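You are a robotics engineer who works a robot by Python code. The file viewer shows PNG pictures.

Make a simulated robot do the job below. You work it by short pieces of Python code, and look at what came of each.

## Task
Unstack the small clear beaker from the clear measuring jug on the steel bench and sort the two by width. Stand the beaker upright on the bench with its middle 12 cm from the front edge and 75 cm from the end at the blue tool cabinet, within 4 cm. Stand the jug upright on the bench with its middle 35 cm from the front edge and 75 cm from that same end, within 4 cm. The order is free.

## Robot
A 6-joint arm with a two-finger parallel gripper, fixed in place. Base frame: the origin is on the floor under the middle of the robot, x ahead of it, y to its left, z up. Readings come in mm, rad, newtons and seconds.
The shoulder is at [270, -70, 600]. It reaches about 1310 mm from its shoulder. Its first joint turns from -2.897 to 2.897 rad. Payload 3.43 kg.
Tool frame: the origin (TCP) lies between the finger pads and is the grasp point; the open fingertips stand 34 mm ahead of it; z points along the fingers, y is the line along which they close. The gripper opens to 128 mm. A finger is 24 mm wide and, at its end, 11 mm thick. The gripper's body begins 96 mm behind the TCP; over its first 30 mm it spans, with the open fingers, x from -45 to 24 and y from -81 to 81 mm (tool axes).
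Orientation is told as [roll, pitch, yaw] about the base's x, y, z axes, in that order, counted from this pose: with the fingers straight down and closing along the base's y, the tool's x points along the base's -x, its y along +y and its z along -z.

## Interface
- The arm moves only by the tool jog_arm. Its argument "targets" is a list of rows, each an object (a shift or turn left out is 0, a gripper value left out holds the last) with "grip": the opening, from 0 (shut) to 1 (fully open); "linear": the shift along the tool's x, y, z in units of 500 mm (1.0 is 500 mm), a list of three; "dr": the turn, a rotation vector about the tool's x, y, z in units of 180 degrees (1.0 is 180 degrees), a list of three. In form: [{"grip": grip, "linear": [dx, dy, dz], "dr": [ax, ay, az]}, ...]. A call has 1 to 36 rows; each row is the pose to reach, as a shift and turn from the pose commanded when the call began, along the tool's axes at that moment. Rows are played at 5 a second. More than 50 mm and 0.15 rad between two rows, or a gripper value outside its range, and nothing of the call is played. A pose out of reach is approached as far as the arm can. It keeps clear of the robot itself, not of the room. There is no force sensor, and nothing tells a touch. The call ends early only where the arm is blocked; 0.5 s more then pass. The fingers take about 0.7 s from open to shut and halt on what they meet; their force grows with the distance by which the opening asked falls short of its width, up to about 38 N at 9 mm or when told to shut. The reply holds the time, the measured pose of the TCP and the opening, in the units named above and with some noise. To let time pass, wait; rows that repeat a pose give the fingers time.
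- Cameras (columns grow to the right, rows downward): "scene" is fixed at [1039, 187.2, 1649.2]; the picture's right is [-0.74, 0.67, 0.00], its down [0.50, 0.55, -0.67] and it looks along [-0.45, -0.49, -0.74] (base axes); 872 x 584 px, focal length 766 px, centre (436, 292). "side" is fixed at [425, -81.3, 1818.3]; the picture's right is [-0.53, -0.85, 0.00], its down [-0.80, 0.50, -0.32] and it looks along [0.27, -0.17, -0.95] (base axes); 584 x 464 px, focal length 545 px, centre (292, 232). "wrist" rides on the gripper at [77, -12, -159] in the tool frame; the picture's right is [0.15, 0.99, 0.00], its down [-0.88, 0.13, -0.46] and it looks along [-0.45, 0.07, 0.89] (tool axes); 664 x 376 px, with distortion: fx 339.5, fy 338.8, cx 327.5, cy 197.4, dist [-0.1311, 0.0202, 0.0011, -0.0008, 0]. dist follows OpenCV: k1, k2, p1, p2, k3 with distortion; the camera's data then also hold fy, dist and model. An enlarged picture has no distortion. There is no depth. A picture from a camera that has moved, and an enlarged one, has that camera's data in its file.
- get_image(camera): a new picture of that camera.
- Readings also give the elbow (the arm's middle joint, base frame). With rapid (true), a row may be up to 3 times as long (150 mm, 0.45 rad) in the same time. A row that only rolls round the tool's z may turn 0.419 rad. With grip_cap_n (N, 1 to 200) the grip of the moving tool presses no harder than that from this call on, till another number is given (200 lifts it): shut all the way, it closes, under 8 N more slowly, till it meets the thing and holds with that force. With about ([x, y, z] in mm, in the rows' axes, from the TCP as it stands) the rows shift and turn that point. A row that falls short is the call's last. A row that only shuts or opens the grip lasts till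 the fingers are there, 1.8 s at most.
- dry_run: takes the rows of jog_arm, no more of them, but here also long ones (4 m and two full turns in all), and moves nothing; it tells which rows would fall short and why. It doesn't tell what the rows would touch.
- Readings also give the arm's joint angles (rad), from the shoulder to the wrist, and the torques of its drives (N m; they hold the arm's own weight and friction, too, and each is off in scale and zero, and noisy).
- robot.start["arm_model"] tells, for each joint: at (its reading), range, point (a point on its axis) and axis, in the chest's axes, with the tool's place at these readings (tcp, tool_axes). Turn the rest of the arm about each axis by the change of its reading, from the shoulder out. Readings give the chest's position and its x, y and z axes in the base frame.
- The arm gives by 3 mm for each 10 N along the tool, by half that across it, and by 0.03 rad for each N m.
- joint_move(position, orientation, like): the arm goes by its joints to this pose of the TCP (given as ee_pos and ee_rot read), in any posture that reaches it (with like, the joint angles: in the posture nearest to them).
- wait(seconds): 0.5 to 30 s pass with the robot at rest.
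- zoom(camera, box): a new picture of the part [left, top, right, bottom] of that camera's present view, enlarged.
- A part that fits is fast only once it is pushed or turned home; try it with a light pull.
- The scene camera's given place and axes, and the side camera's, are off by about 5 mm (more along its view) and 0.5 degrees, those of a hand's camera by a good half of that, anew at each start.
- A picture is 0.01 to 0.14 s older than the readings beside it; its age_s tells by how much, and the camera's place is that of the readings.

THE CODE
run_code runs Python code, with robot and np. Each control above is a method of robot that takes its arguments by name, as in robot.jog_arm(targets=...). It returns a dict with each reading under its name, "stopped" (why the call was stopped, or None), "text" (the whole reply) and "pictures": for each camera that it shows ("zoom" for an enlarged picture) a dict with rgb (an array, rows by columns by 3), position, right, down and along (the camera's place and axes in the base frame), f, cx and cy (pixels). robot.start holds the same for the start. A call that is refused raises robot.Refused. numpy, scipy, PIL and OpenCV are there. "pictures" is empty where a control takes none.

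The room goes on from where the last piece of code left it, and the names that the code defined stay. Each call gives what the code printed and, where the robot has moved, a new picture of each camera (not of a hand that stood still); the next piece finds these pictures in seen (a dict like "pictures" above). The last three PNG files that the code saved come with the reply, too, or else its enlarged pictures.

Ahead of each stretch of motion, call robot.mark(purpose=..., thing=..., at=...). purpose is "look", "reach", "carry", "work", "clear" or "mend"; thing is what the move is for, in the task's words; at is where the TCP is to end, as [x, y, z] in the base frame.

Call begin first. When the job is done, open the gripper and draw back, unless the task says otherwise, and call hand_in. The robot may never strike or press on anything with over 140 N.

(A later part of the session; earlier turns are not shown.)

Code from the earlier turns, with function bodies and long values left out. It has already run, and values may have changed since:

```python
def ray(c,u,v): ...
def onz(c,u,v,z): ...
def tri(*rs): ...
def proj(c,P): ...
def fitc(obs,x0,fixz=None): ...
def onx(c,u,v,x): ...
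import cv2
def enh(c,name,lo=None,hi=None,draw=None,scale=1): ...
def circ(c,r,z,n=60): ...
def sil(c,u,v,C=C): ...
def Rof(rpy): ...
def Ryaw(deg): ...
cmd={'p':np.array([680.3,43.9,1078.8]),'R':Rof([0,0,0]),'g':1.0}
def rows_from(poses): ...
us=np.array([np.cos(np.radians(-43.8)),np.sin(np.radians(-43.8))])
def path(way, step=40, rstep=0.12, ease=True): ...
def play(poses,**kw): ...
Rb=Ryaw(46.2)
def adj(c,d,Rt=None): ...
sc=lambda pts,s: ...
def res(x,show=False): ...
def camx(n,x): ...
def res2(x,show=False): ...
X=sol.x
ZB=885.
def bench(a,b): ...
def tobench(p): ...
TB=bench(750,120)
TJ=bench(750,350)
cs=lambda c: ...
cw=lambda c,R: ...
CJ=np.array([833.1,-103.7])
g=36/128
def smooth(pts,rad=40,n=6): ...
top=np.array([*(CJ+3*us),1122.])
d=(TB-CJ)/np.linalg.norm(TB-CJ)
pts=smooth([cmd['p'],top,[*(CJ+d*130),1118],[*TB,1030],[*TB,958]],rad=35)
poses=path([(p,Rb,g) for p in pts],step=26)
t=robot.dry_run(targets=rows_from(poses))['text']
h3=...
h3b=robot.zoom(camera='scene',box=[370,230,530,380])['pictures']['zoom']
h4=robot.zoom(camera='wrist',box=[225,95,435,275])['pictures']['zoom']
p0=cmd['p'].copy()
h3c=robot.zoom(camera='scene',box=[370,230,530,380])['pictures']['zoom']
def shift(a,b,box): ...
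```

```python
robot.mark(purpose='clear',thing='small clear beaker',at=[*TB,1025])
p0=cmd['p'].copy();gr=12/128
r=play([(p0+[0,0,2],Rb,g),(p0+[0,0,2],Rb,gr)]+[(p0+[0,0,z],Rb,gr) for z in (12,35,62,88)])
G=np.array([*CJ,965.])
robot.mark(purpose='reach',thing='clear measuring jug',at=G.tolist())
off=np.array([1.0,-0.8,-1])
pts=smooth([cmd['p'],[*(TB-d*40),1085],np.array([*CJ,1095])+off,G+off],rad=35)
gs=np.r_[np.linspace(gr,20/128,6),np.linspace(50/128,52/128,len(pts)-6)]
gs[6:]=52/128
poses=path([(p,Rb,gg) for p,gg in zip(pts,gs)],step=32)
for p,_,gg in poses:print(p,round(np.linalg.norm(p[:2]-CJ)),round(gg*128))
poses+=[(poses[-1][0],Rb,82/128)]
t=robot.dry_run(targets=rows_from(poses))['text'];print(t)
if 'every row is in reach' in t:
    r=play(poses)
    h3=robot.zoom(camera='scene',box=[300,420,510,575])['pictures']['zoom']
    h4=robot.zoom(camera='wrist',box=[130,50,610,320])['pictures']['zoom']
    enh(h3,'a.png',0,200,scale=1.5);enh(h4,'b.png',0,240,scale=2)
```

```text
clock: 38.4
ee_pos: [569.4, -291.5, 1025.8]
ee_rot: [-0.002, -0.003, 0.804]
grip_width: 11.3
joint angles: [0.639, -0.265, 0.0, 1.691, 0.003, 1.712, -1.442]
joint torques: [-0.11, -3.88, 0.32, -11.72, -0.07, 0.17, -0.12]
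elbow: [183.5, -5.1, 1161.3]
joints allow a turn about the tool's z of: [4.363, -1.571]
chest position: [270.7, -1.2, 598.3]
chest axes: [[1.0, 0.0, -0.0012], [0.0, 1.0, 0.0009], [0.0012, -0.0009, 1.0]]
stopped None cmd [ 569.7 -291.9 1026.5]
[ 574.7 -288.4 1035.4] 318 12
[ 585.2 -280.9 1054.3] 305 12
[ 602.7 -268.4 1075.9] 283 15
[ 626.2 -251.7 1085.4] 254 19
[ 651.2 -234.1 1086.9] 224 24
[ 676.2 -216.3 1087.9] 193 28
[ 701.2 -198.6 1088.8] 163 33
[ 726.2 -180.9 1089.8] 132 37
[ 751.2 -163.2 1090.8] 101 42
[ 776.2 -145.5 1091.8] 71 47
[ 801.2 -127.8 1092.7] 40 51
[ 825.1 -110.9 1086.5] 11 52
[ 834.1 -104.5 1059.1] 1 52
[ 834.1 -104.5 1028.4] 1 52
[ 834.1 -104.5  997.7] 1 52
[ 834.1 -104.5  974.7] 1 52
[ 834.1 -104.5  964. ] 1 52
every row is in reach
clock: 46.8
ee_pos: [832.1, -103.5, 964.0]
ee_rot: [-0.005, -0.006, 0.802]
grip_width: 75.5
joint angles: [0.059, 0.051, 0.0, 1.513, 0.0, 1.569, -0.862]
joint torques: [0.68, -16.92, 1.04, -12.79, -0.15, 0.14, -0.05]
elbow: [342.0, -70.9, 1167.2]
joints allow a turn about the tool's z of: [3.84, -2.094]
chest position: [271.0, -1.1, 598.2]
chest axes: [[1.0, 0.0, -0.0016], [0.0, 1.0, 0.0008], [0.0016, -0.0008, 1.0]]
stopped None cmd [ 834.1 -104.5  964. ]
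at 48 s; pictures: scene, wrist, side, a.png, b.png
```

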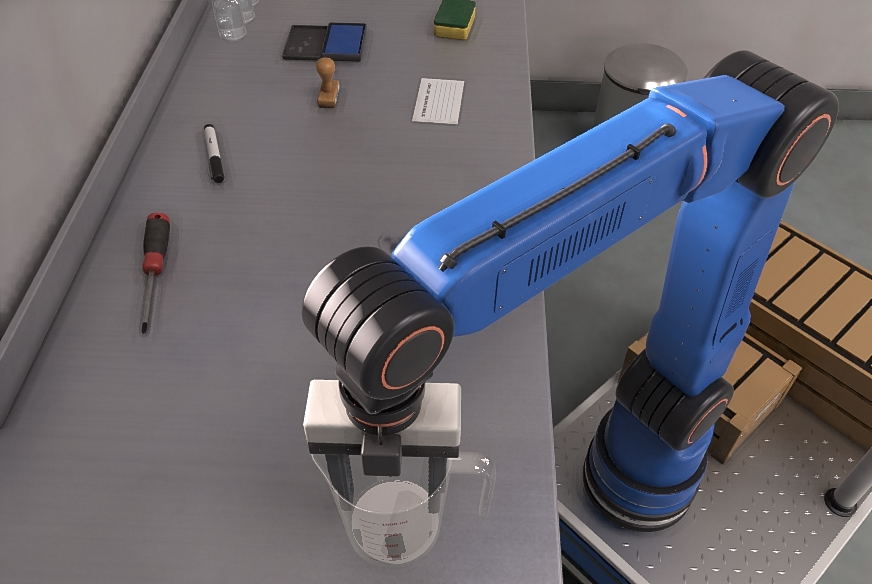

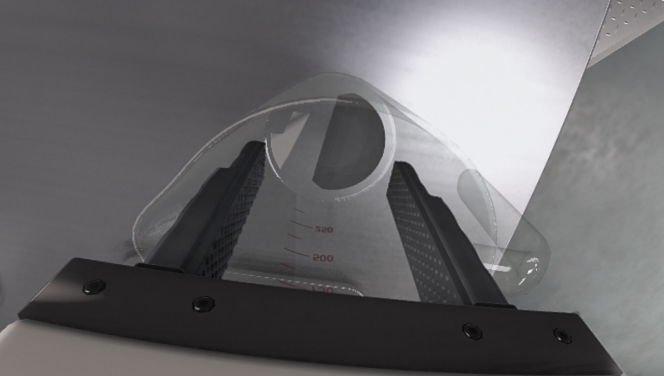

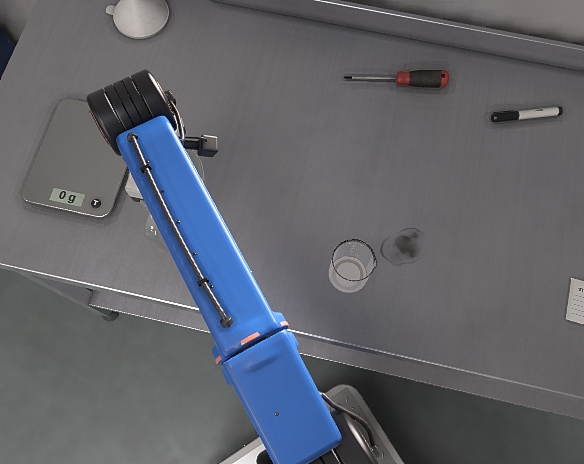

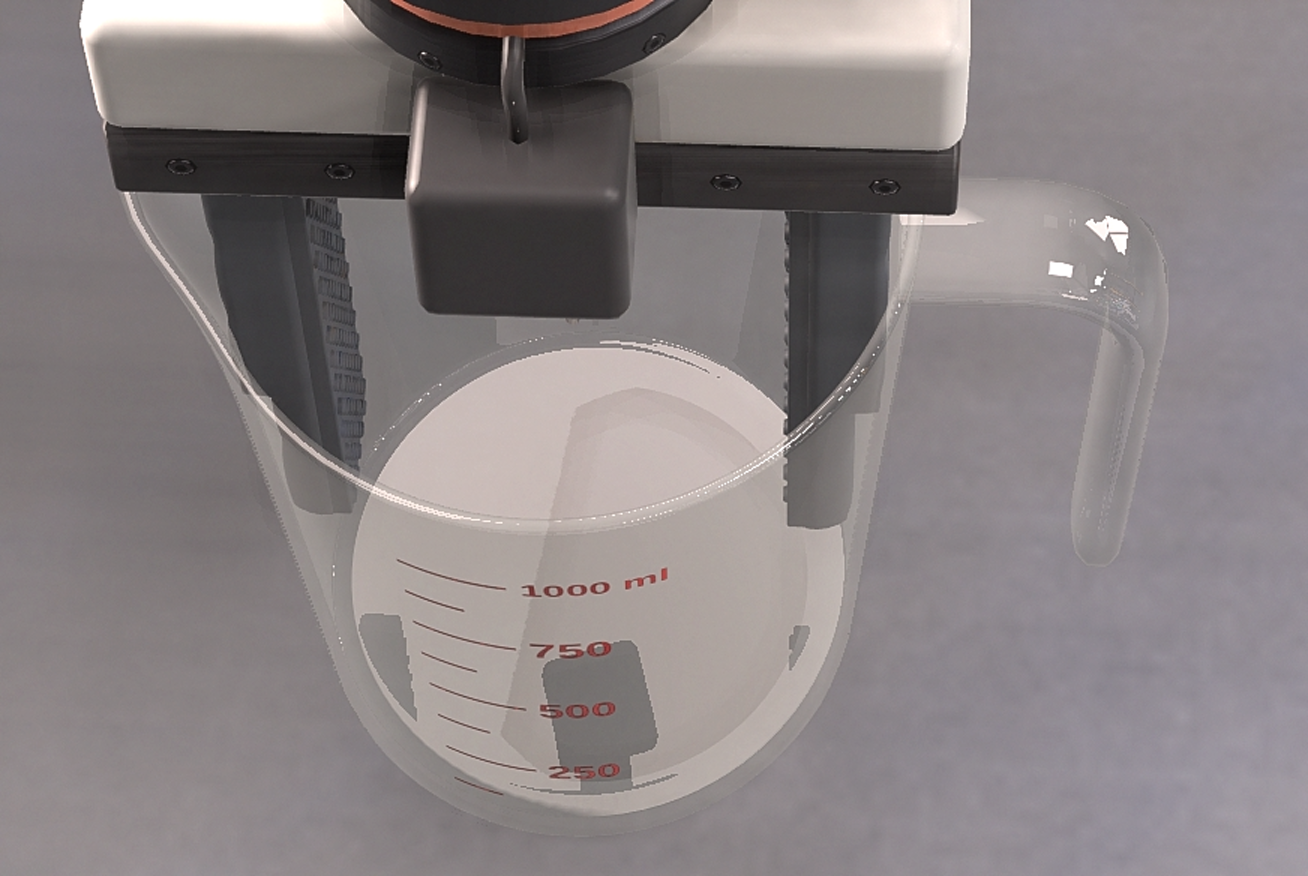

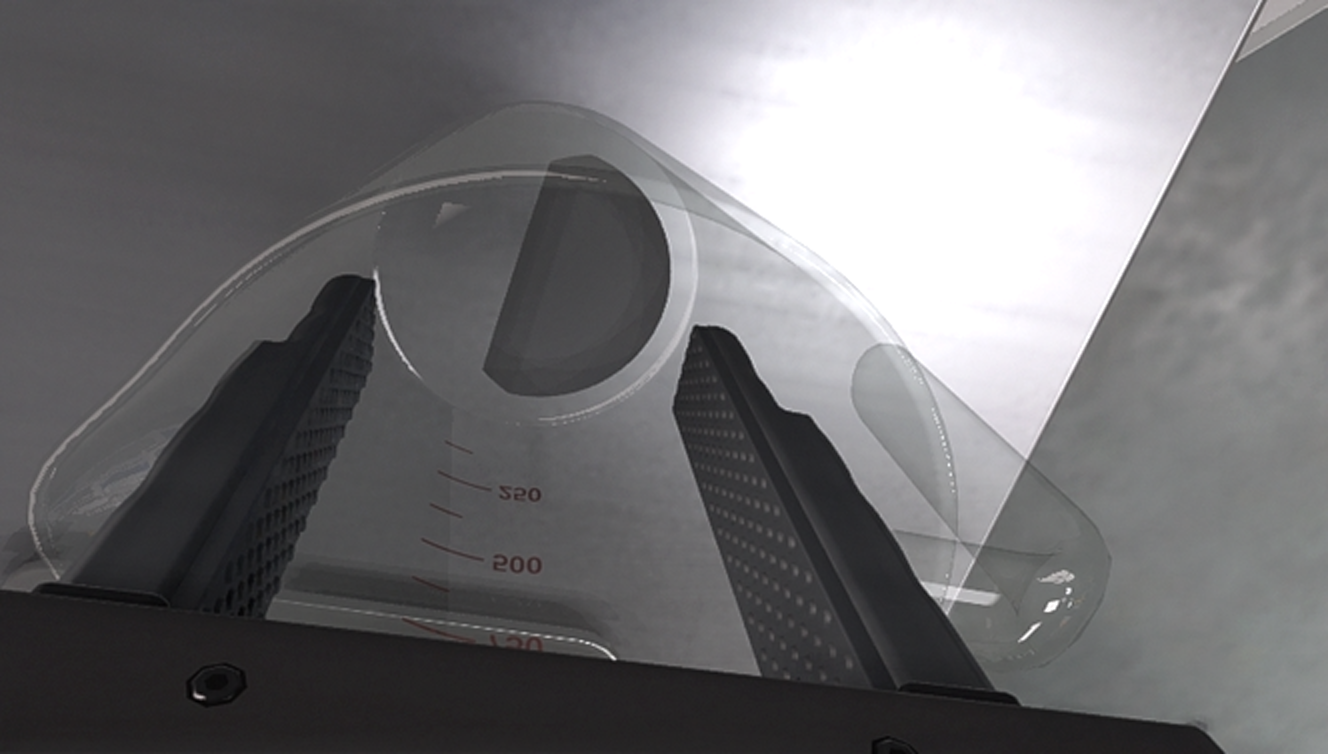

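```python
robot.mark(purpose='carry',thing='clear measuring jug',at=[*TJ,964])
p0=cmd['p'].copy();gj=82/128
r=play([(p0+[0,0,z],Rb,gj) for z in (4,12,20)])
j3=robot.zoom(camera='scene',box=[300,420,510,575])['pictures']['zoom']
j4=robot.zoom(camera='wrist',box=[130,50,610,320])['pictures']['zoom']
enh(j3,'a.png',0,200,scale=1.5);enh(j4,'b.png',0,240,scale=2)
```

```text
clock: 49.0
ee_pos: [833.5, -102.1, 985.5]
ee_rot: [-0.005, -0.004, 0.802]
grip_width: 75.6
joint angles: [0.056, 0.052, 0.0, 1.47, -0.002, 1.611, -0.86]
joint torques: [0.0, -17.23, 0.08, -12.65, -0.19, 0.21, -0.03]
elbow: [341.5, -73.1, 1169.2]
joints allow a turn about the tool's z of: [3.84, -2.094]
chest position: [271.0, -1.1, 598.1]
chest axes: [[1.0, 0.0, -0.0016], [0.0, 1.0, 0.0008], [0.0016, -0.0008, 1.0]]
stopped None cmd [ 834.1 -104.5  984. ]
at 50 s; pictures: scene, wrist, side, a.png, b.png
```

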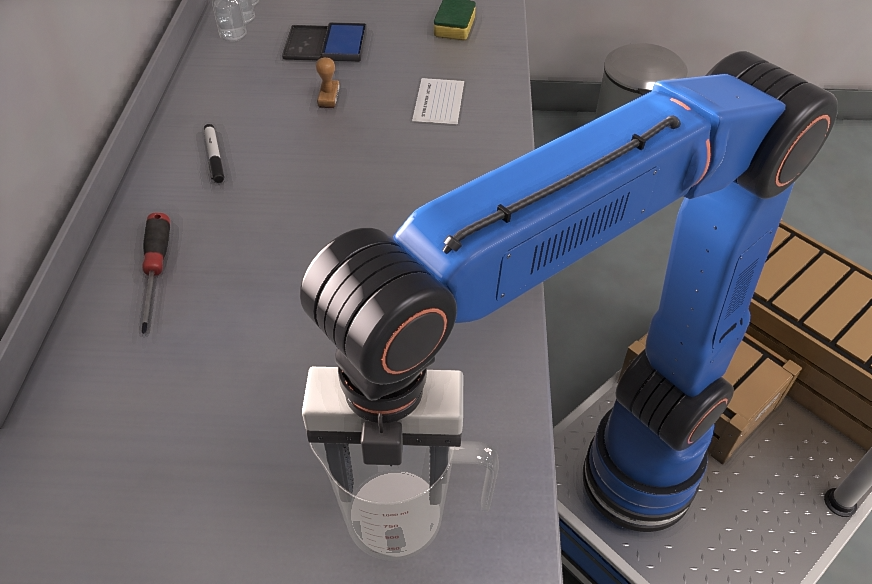

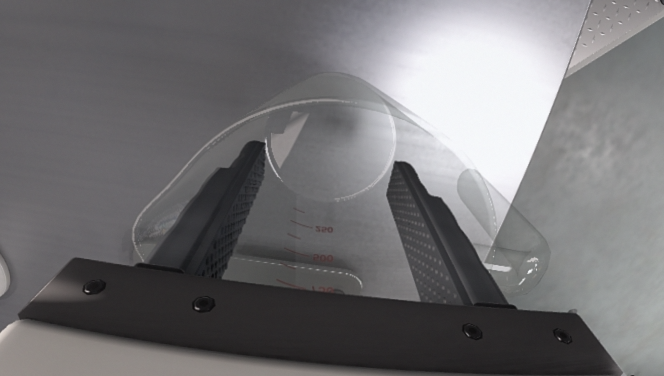

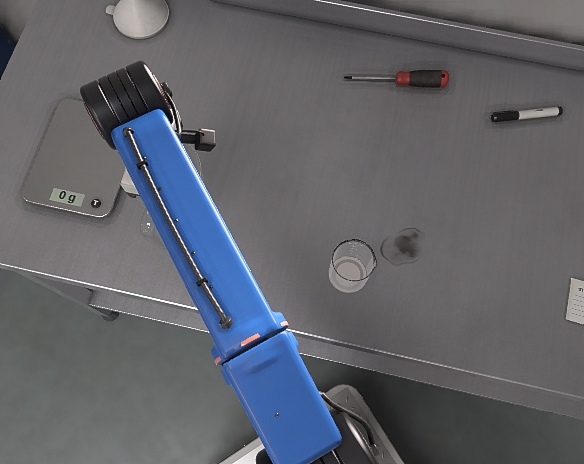

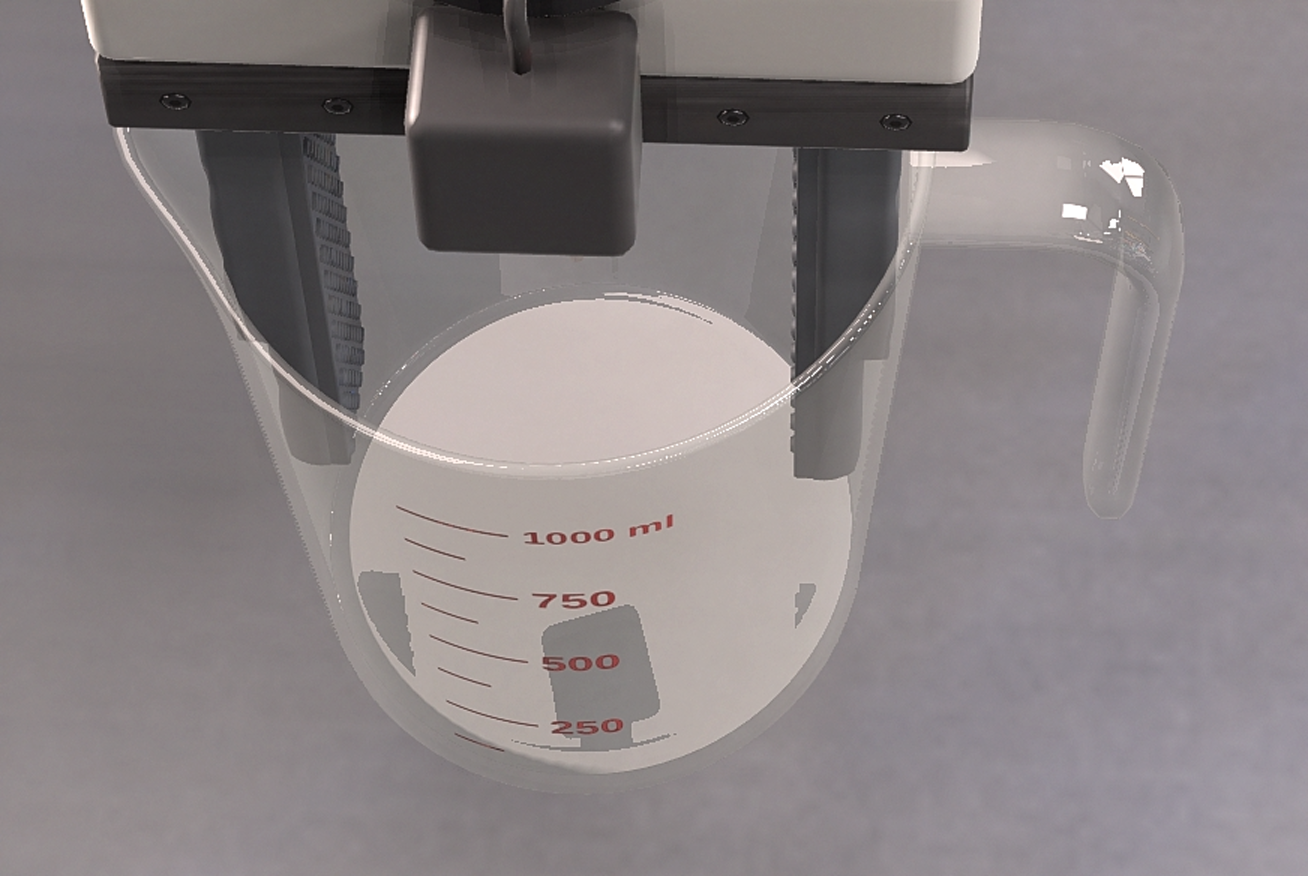

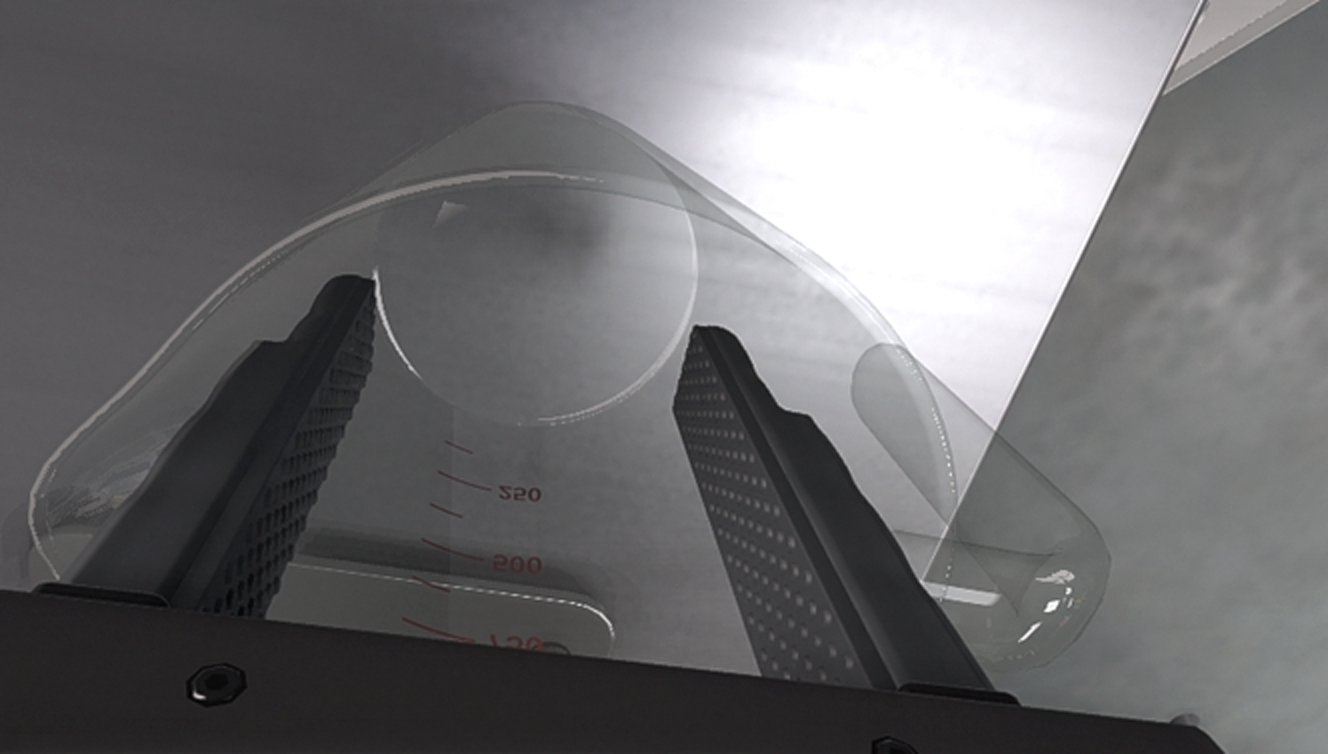

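```python
dj=(TJ-CJ)/np.linalg.norm(TJ-CJ)
pts=smooth([cmd['p'],[*(CJ+dj*35),1005],[*TJ,1005],[*TJ,972]],rad=25)
poses=path([(p,Rb,gj) for p in pts],step=28)+[(np.array([*TJ,z]),Rb,gj) for z in (967,964,962)]
t=robot.dry_run(targets=rows_from(poses))['text'];print(t,len(poses))
if 'every row is in reach' in t:
    r=play(poses)
    j3=robot.zoom(camera='scene',box=[200,160,400,330])['pictures']['zoom']
    j4=robot.zoom(camera='wrist',box=[130,50,610,320])['pictures']['zoom']
    enh(j3,'a.png',0,200,scale=1.5);enh(j4,'b.png',0,240,scale=2)
```

```text
every row is in reach 20
clock: 56.1
ee_pos: [730.3, -454.3, 963.9]
ee_rot: [-0.004, -0.007, 0.803]
grip_width: 75.6
joint angles: [0.698, 0.115, 0.0, 1.436, 0.007, 1.585, -1.501]
joint torques: [0.69, -16.61, 0.14, -10.31, 0.01, 0.39, -0.08]
elbow: [355.9, -141.0, 1162.8]
joints allow a turn about the tool's z of: [4.363, -1.396]
chest position: [271.3, -1.5, 599.4]
chest axes: [[1.0, -0.0001, -0.0014], [0.0001, 1.0, 0.0016], [0.0014, -0.0016, 1.0]]
stopped None cmd [ 731.4 -455.5  962. ]
at 57 s; pictures: scene, wrist, side, a.png, b.png
```

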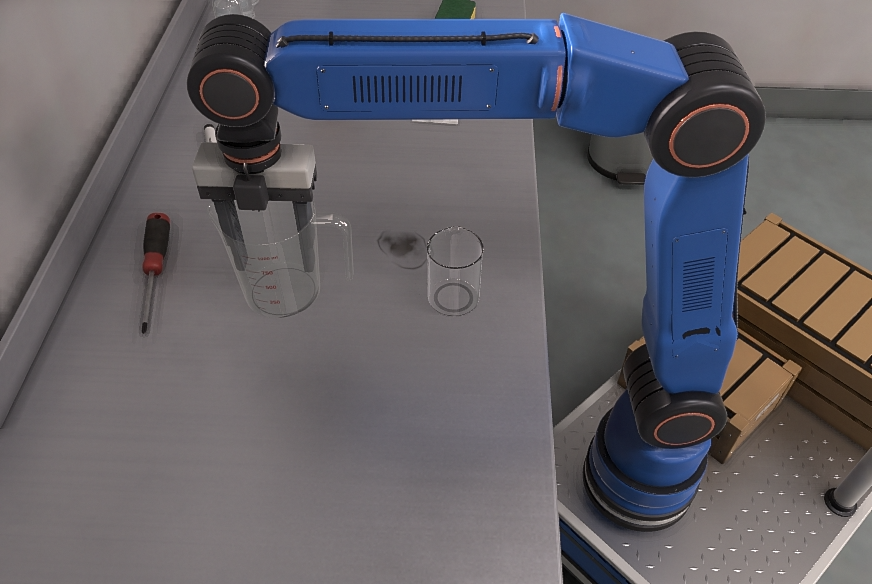

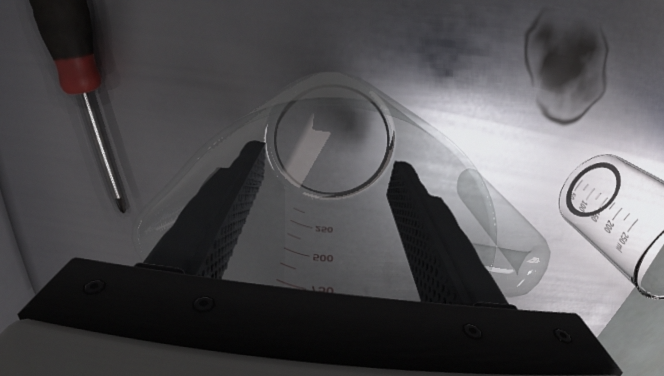

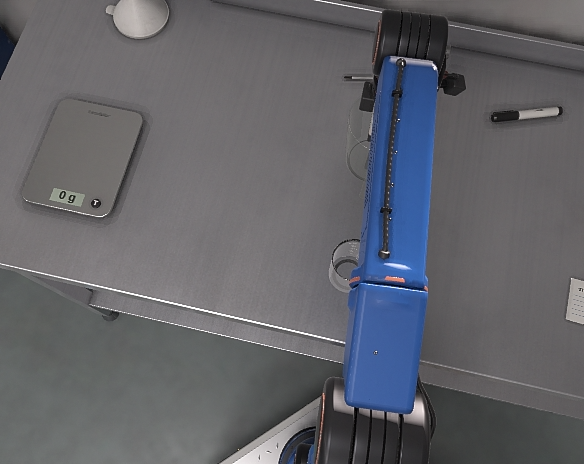

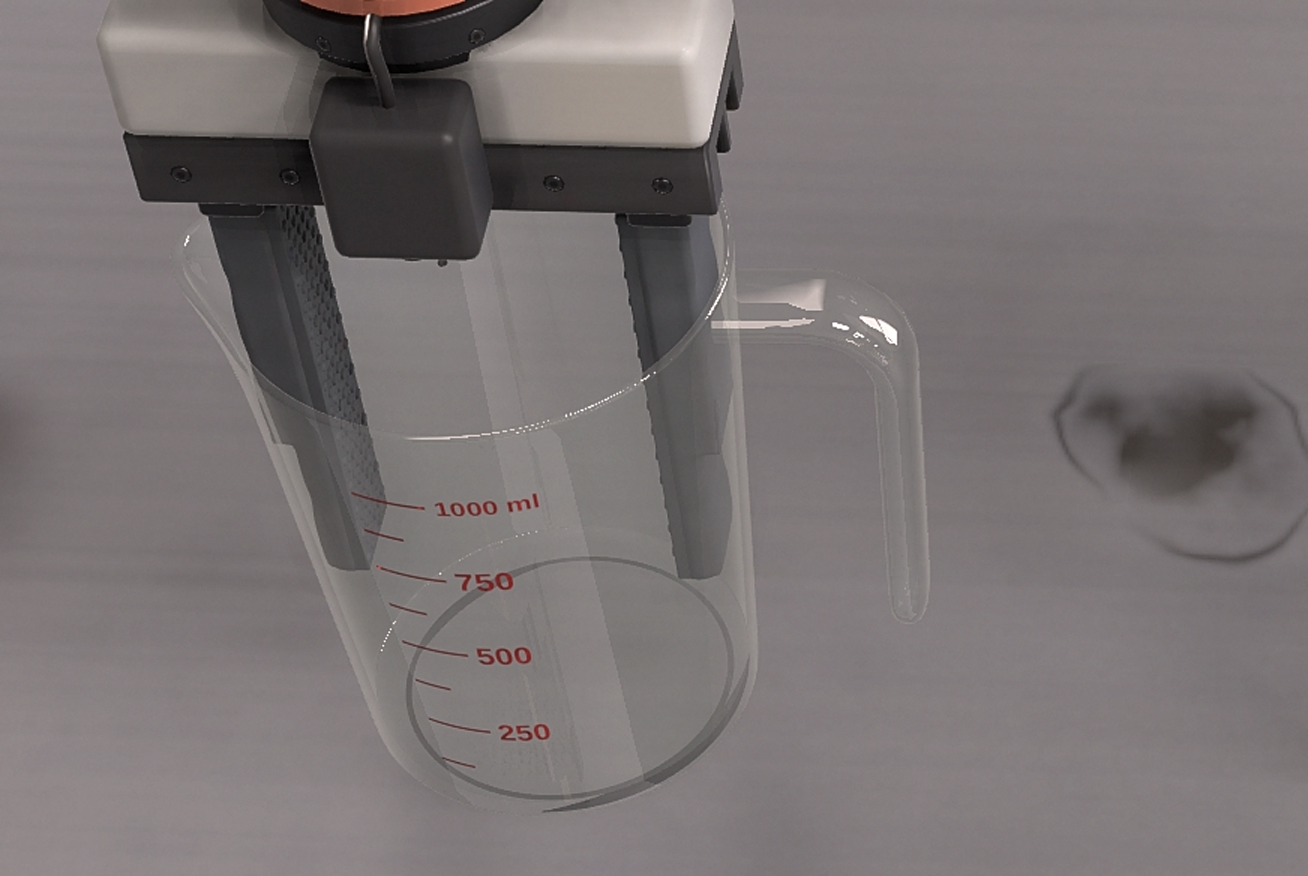

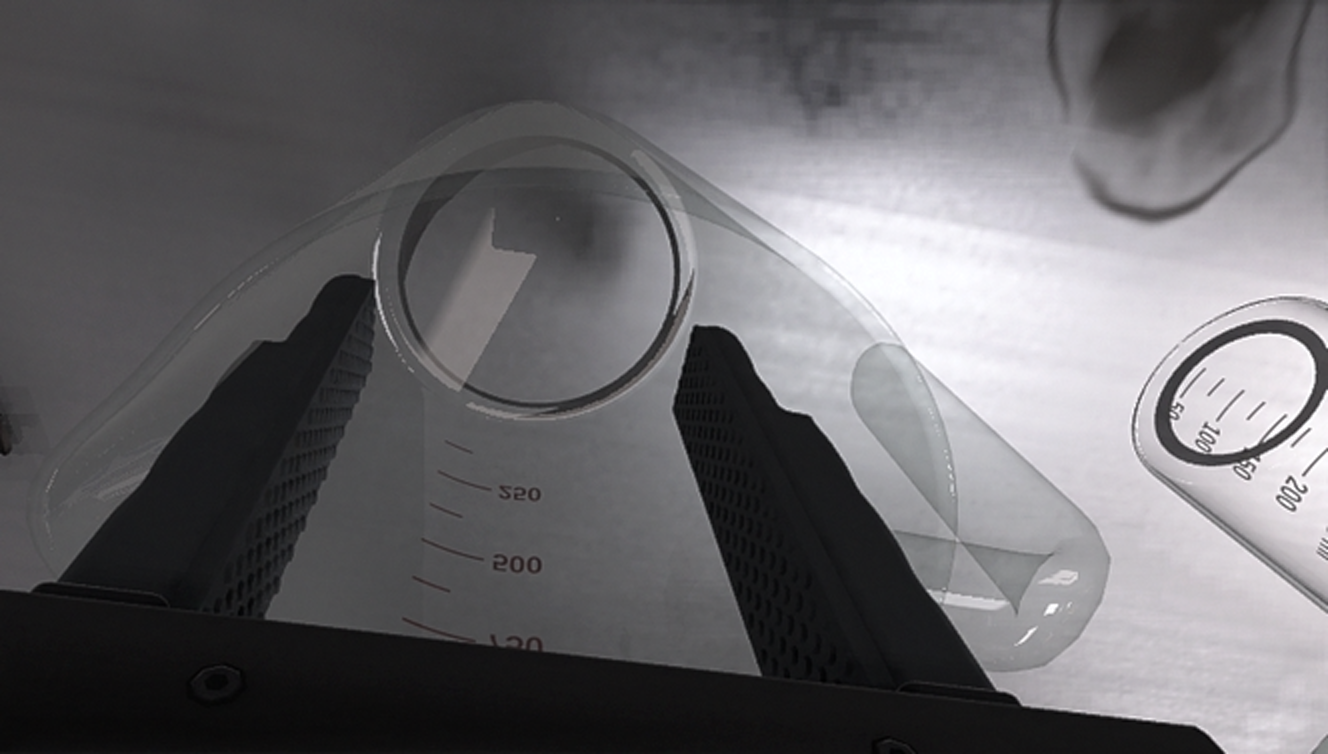

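```python
E=np.array([720,-280,1125.])
robot.mark(purpose='clear',thing='clear measuring jug',at=E.tolist())
p0=cmd['p'].copy();gr=52/128
poses=[(p0+[0,0,1.5],Rb,gj),(p0+[0,0,1.5],Rb,gr)]+[(p0+[0,0,z],Rb,gr) for z in (12,38,70,102,130)]
a=p0+[0,0,130]
for t_,gg in [(0.1,0.5),(0.3,0.65),(0.52,0.8),(0.74,0.95),(0.92,1),(1,1)]:
    q=a+(E-a)*t_;q[2]=a[2]+(E[2]-a[2])*min(1,t_*2+0.45);poses.append((q,Rb,gg))
t=robot.dry_run(targets=rows_from(poses))['text'];print(t)
if 'every row is in reach' in t:
    r=play(poses)
    e1=robot.zoom(camera='scene',box=[190,150,500,350])['pictures']['zoom']
    e2=robot.zoom(camera='side',box=[280,70,480,310])['pictures']['zoom']
    enh(e1,'a.png',0,200,scale=1.5);enh(e2,'b.png',20,200,scale=2)
```

```text
every row is in reach
clock: 61.1
ee_pos: [719.6, -279.7, 1125.1]
ee_rot: [-0.007, -0.006, 0.807]
grip_width: 128.1
joint angles: [0.436, 0.003, 0.0, 1.225, 0.003, 1.902, -1.241]
joint torques: [0.9, -13.23, 0.6, -11.62, -0.15, 0.19, -0.12]
elbow: [311.9, -90.5, 1171.6]
joints allow a turn about the tool's z of: [4.189, -1.745]
chest position: [271.3, -1.2, 599.4]
chest axes: [[1.0, -0.0001, -0.0015], [0.0001, 1.0, 0.0011], [0.0015, -0.0011, 1.0]]
stopped None cmd [ 720. -280. 1125.]
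at 61 s; pictures: scene, wrist, side, a.png, b.png
```

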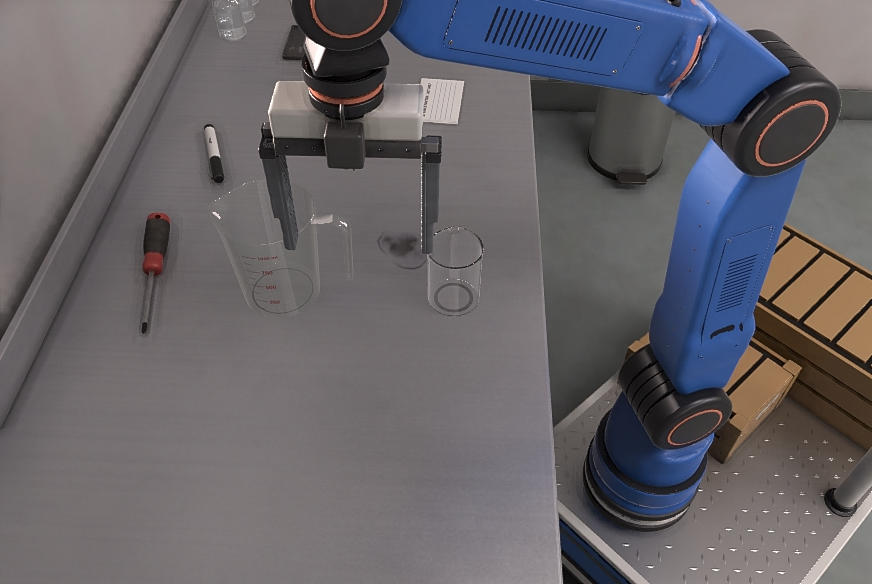

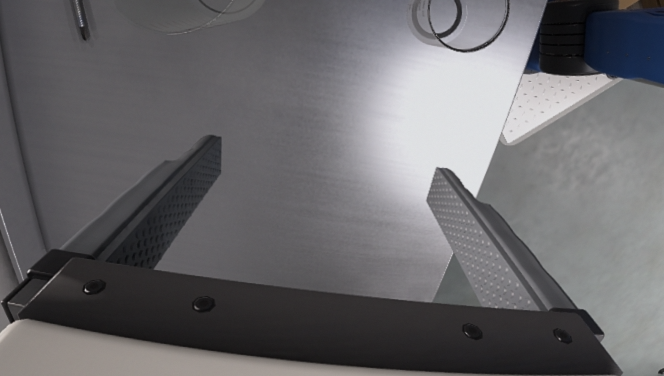

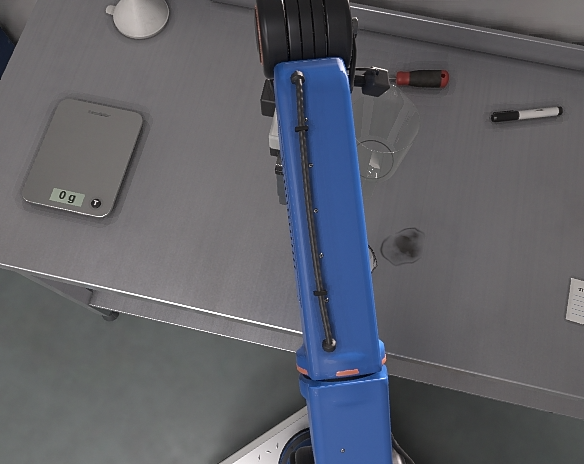

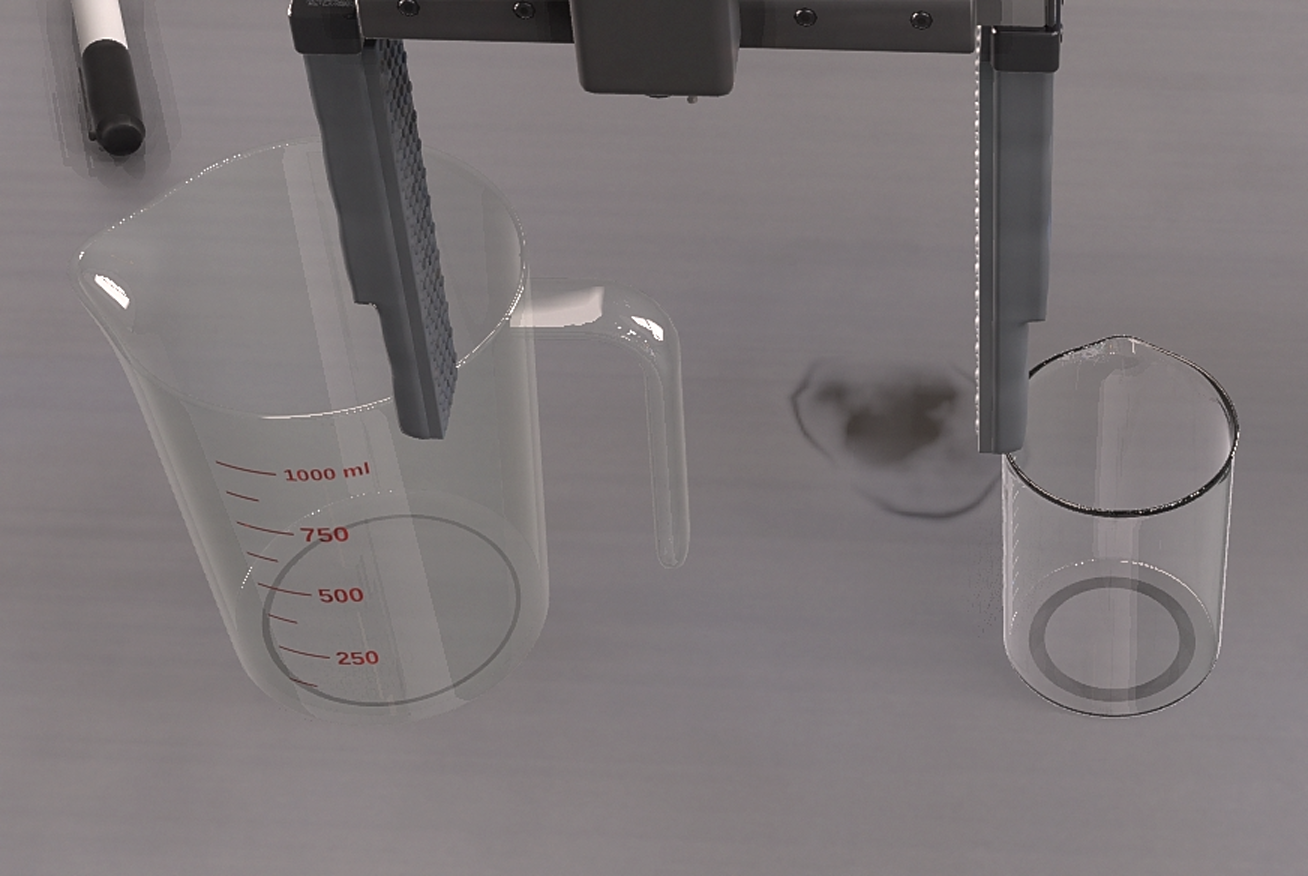

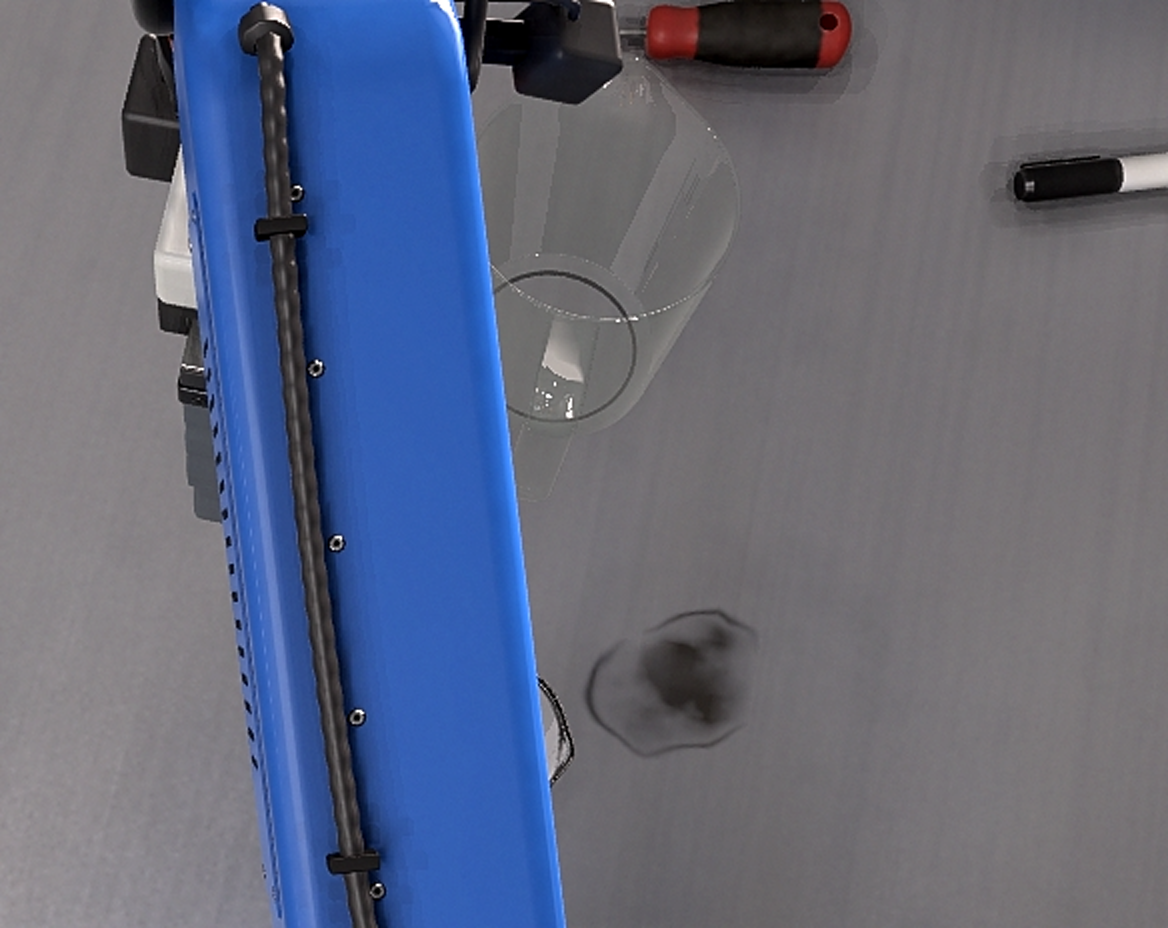

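```python
ci=lambda c:adj(c,X[6:12])
print('beaker',tobench(onz(cs(e1),1112/1.5,639/1.5,ZB)))
print('jug scene',tobench(onz(cs(e1),392/1.5,610/1.5,ZB)),'side',tobench(onz(ci(e2),555/2,346/2,ZB)))
print('front edge scene',tobench(onz(cs(seen['scene']),544,300,ZB)))
print('end edge side',[tobench(onz(ci(seen['side']),*p,ZB)) for p in [(0,81),(26,0)]])
n1=robot.zoom(camera='side',box=[0,0,120,120])['pictures']['zoom']
n2=robot.zoom(camera='scene',box=[400,205,510,330])['pictures']['zoom']
```

```text
beaker [745.1 119.4]
jug scene [745.8 347.4] side [751.8 345.7]
front edge scene [747.1  -0.3]
end edge side [array([  0.6, 345.3]), array([-23.8, 542.2])]
at 61 s; pictures: 089_zoom.png, 090_zoom.png
```

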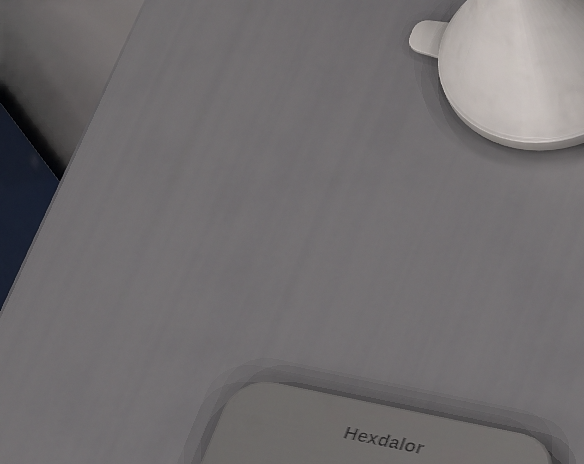

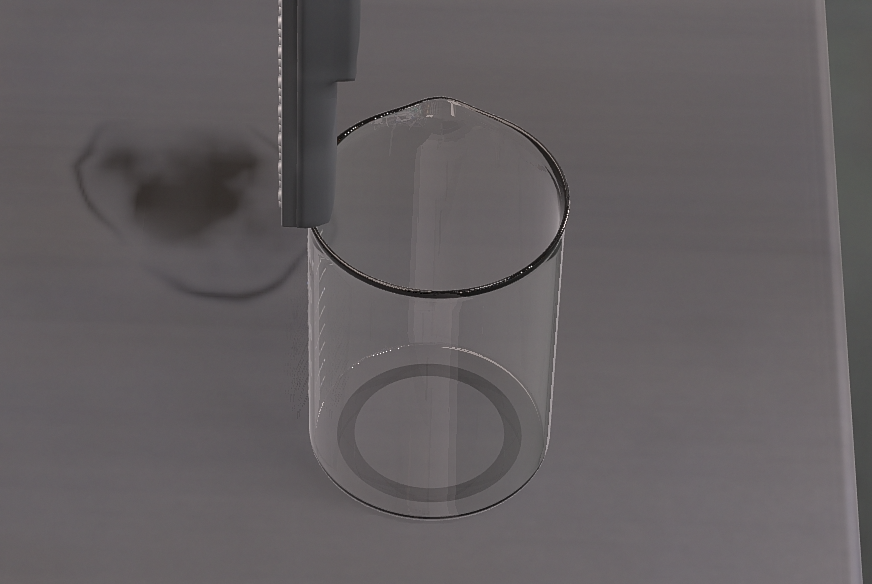

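Request:
hand_in()

```text
Handed in.
```

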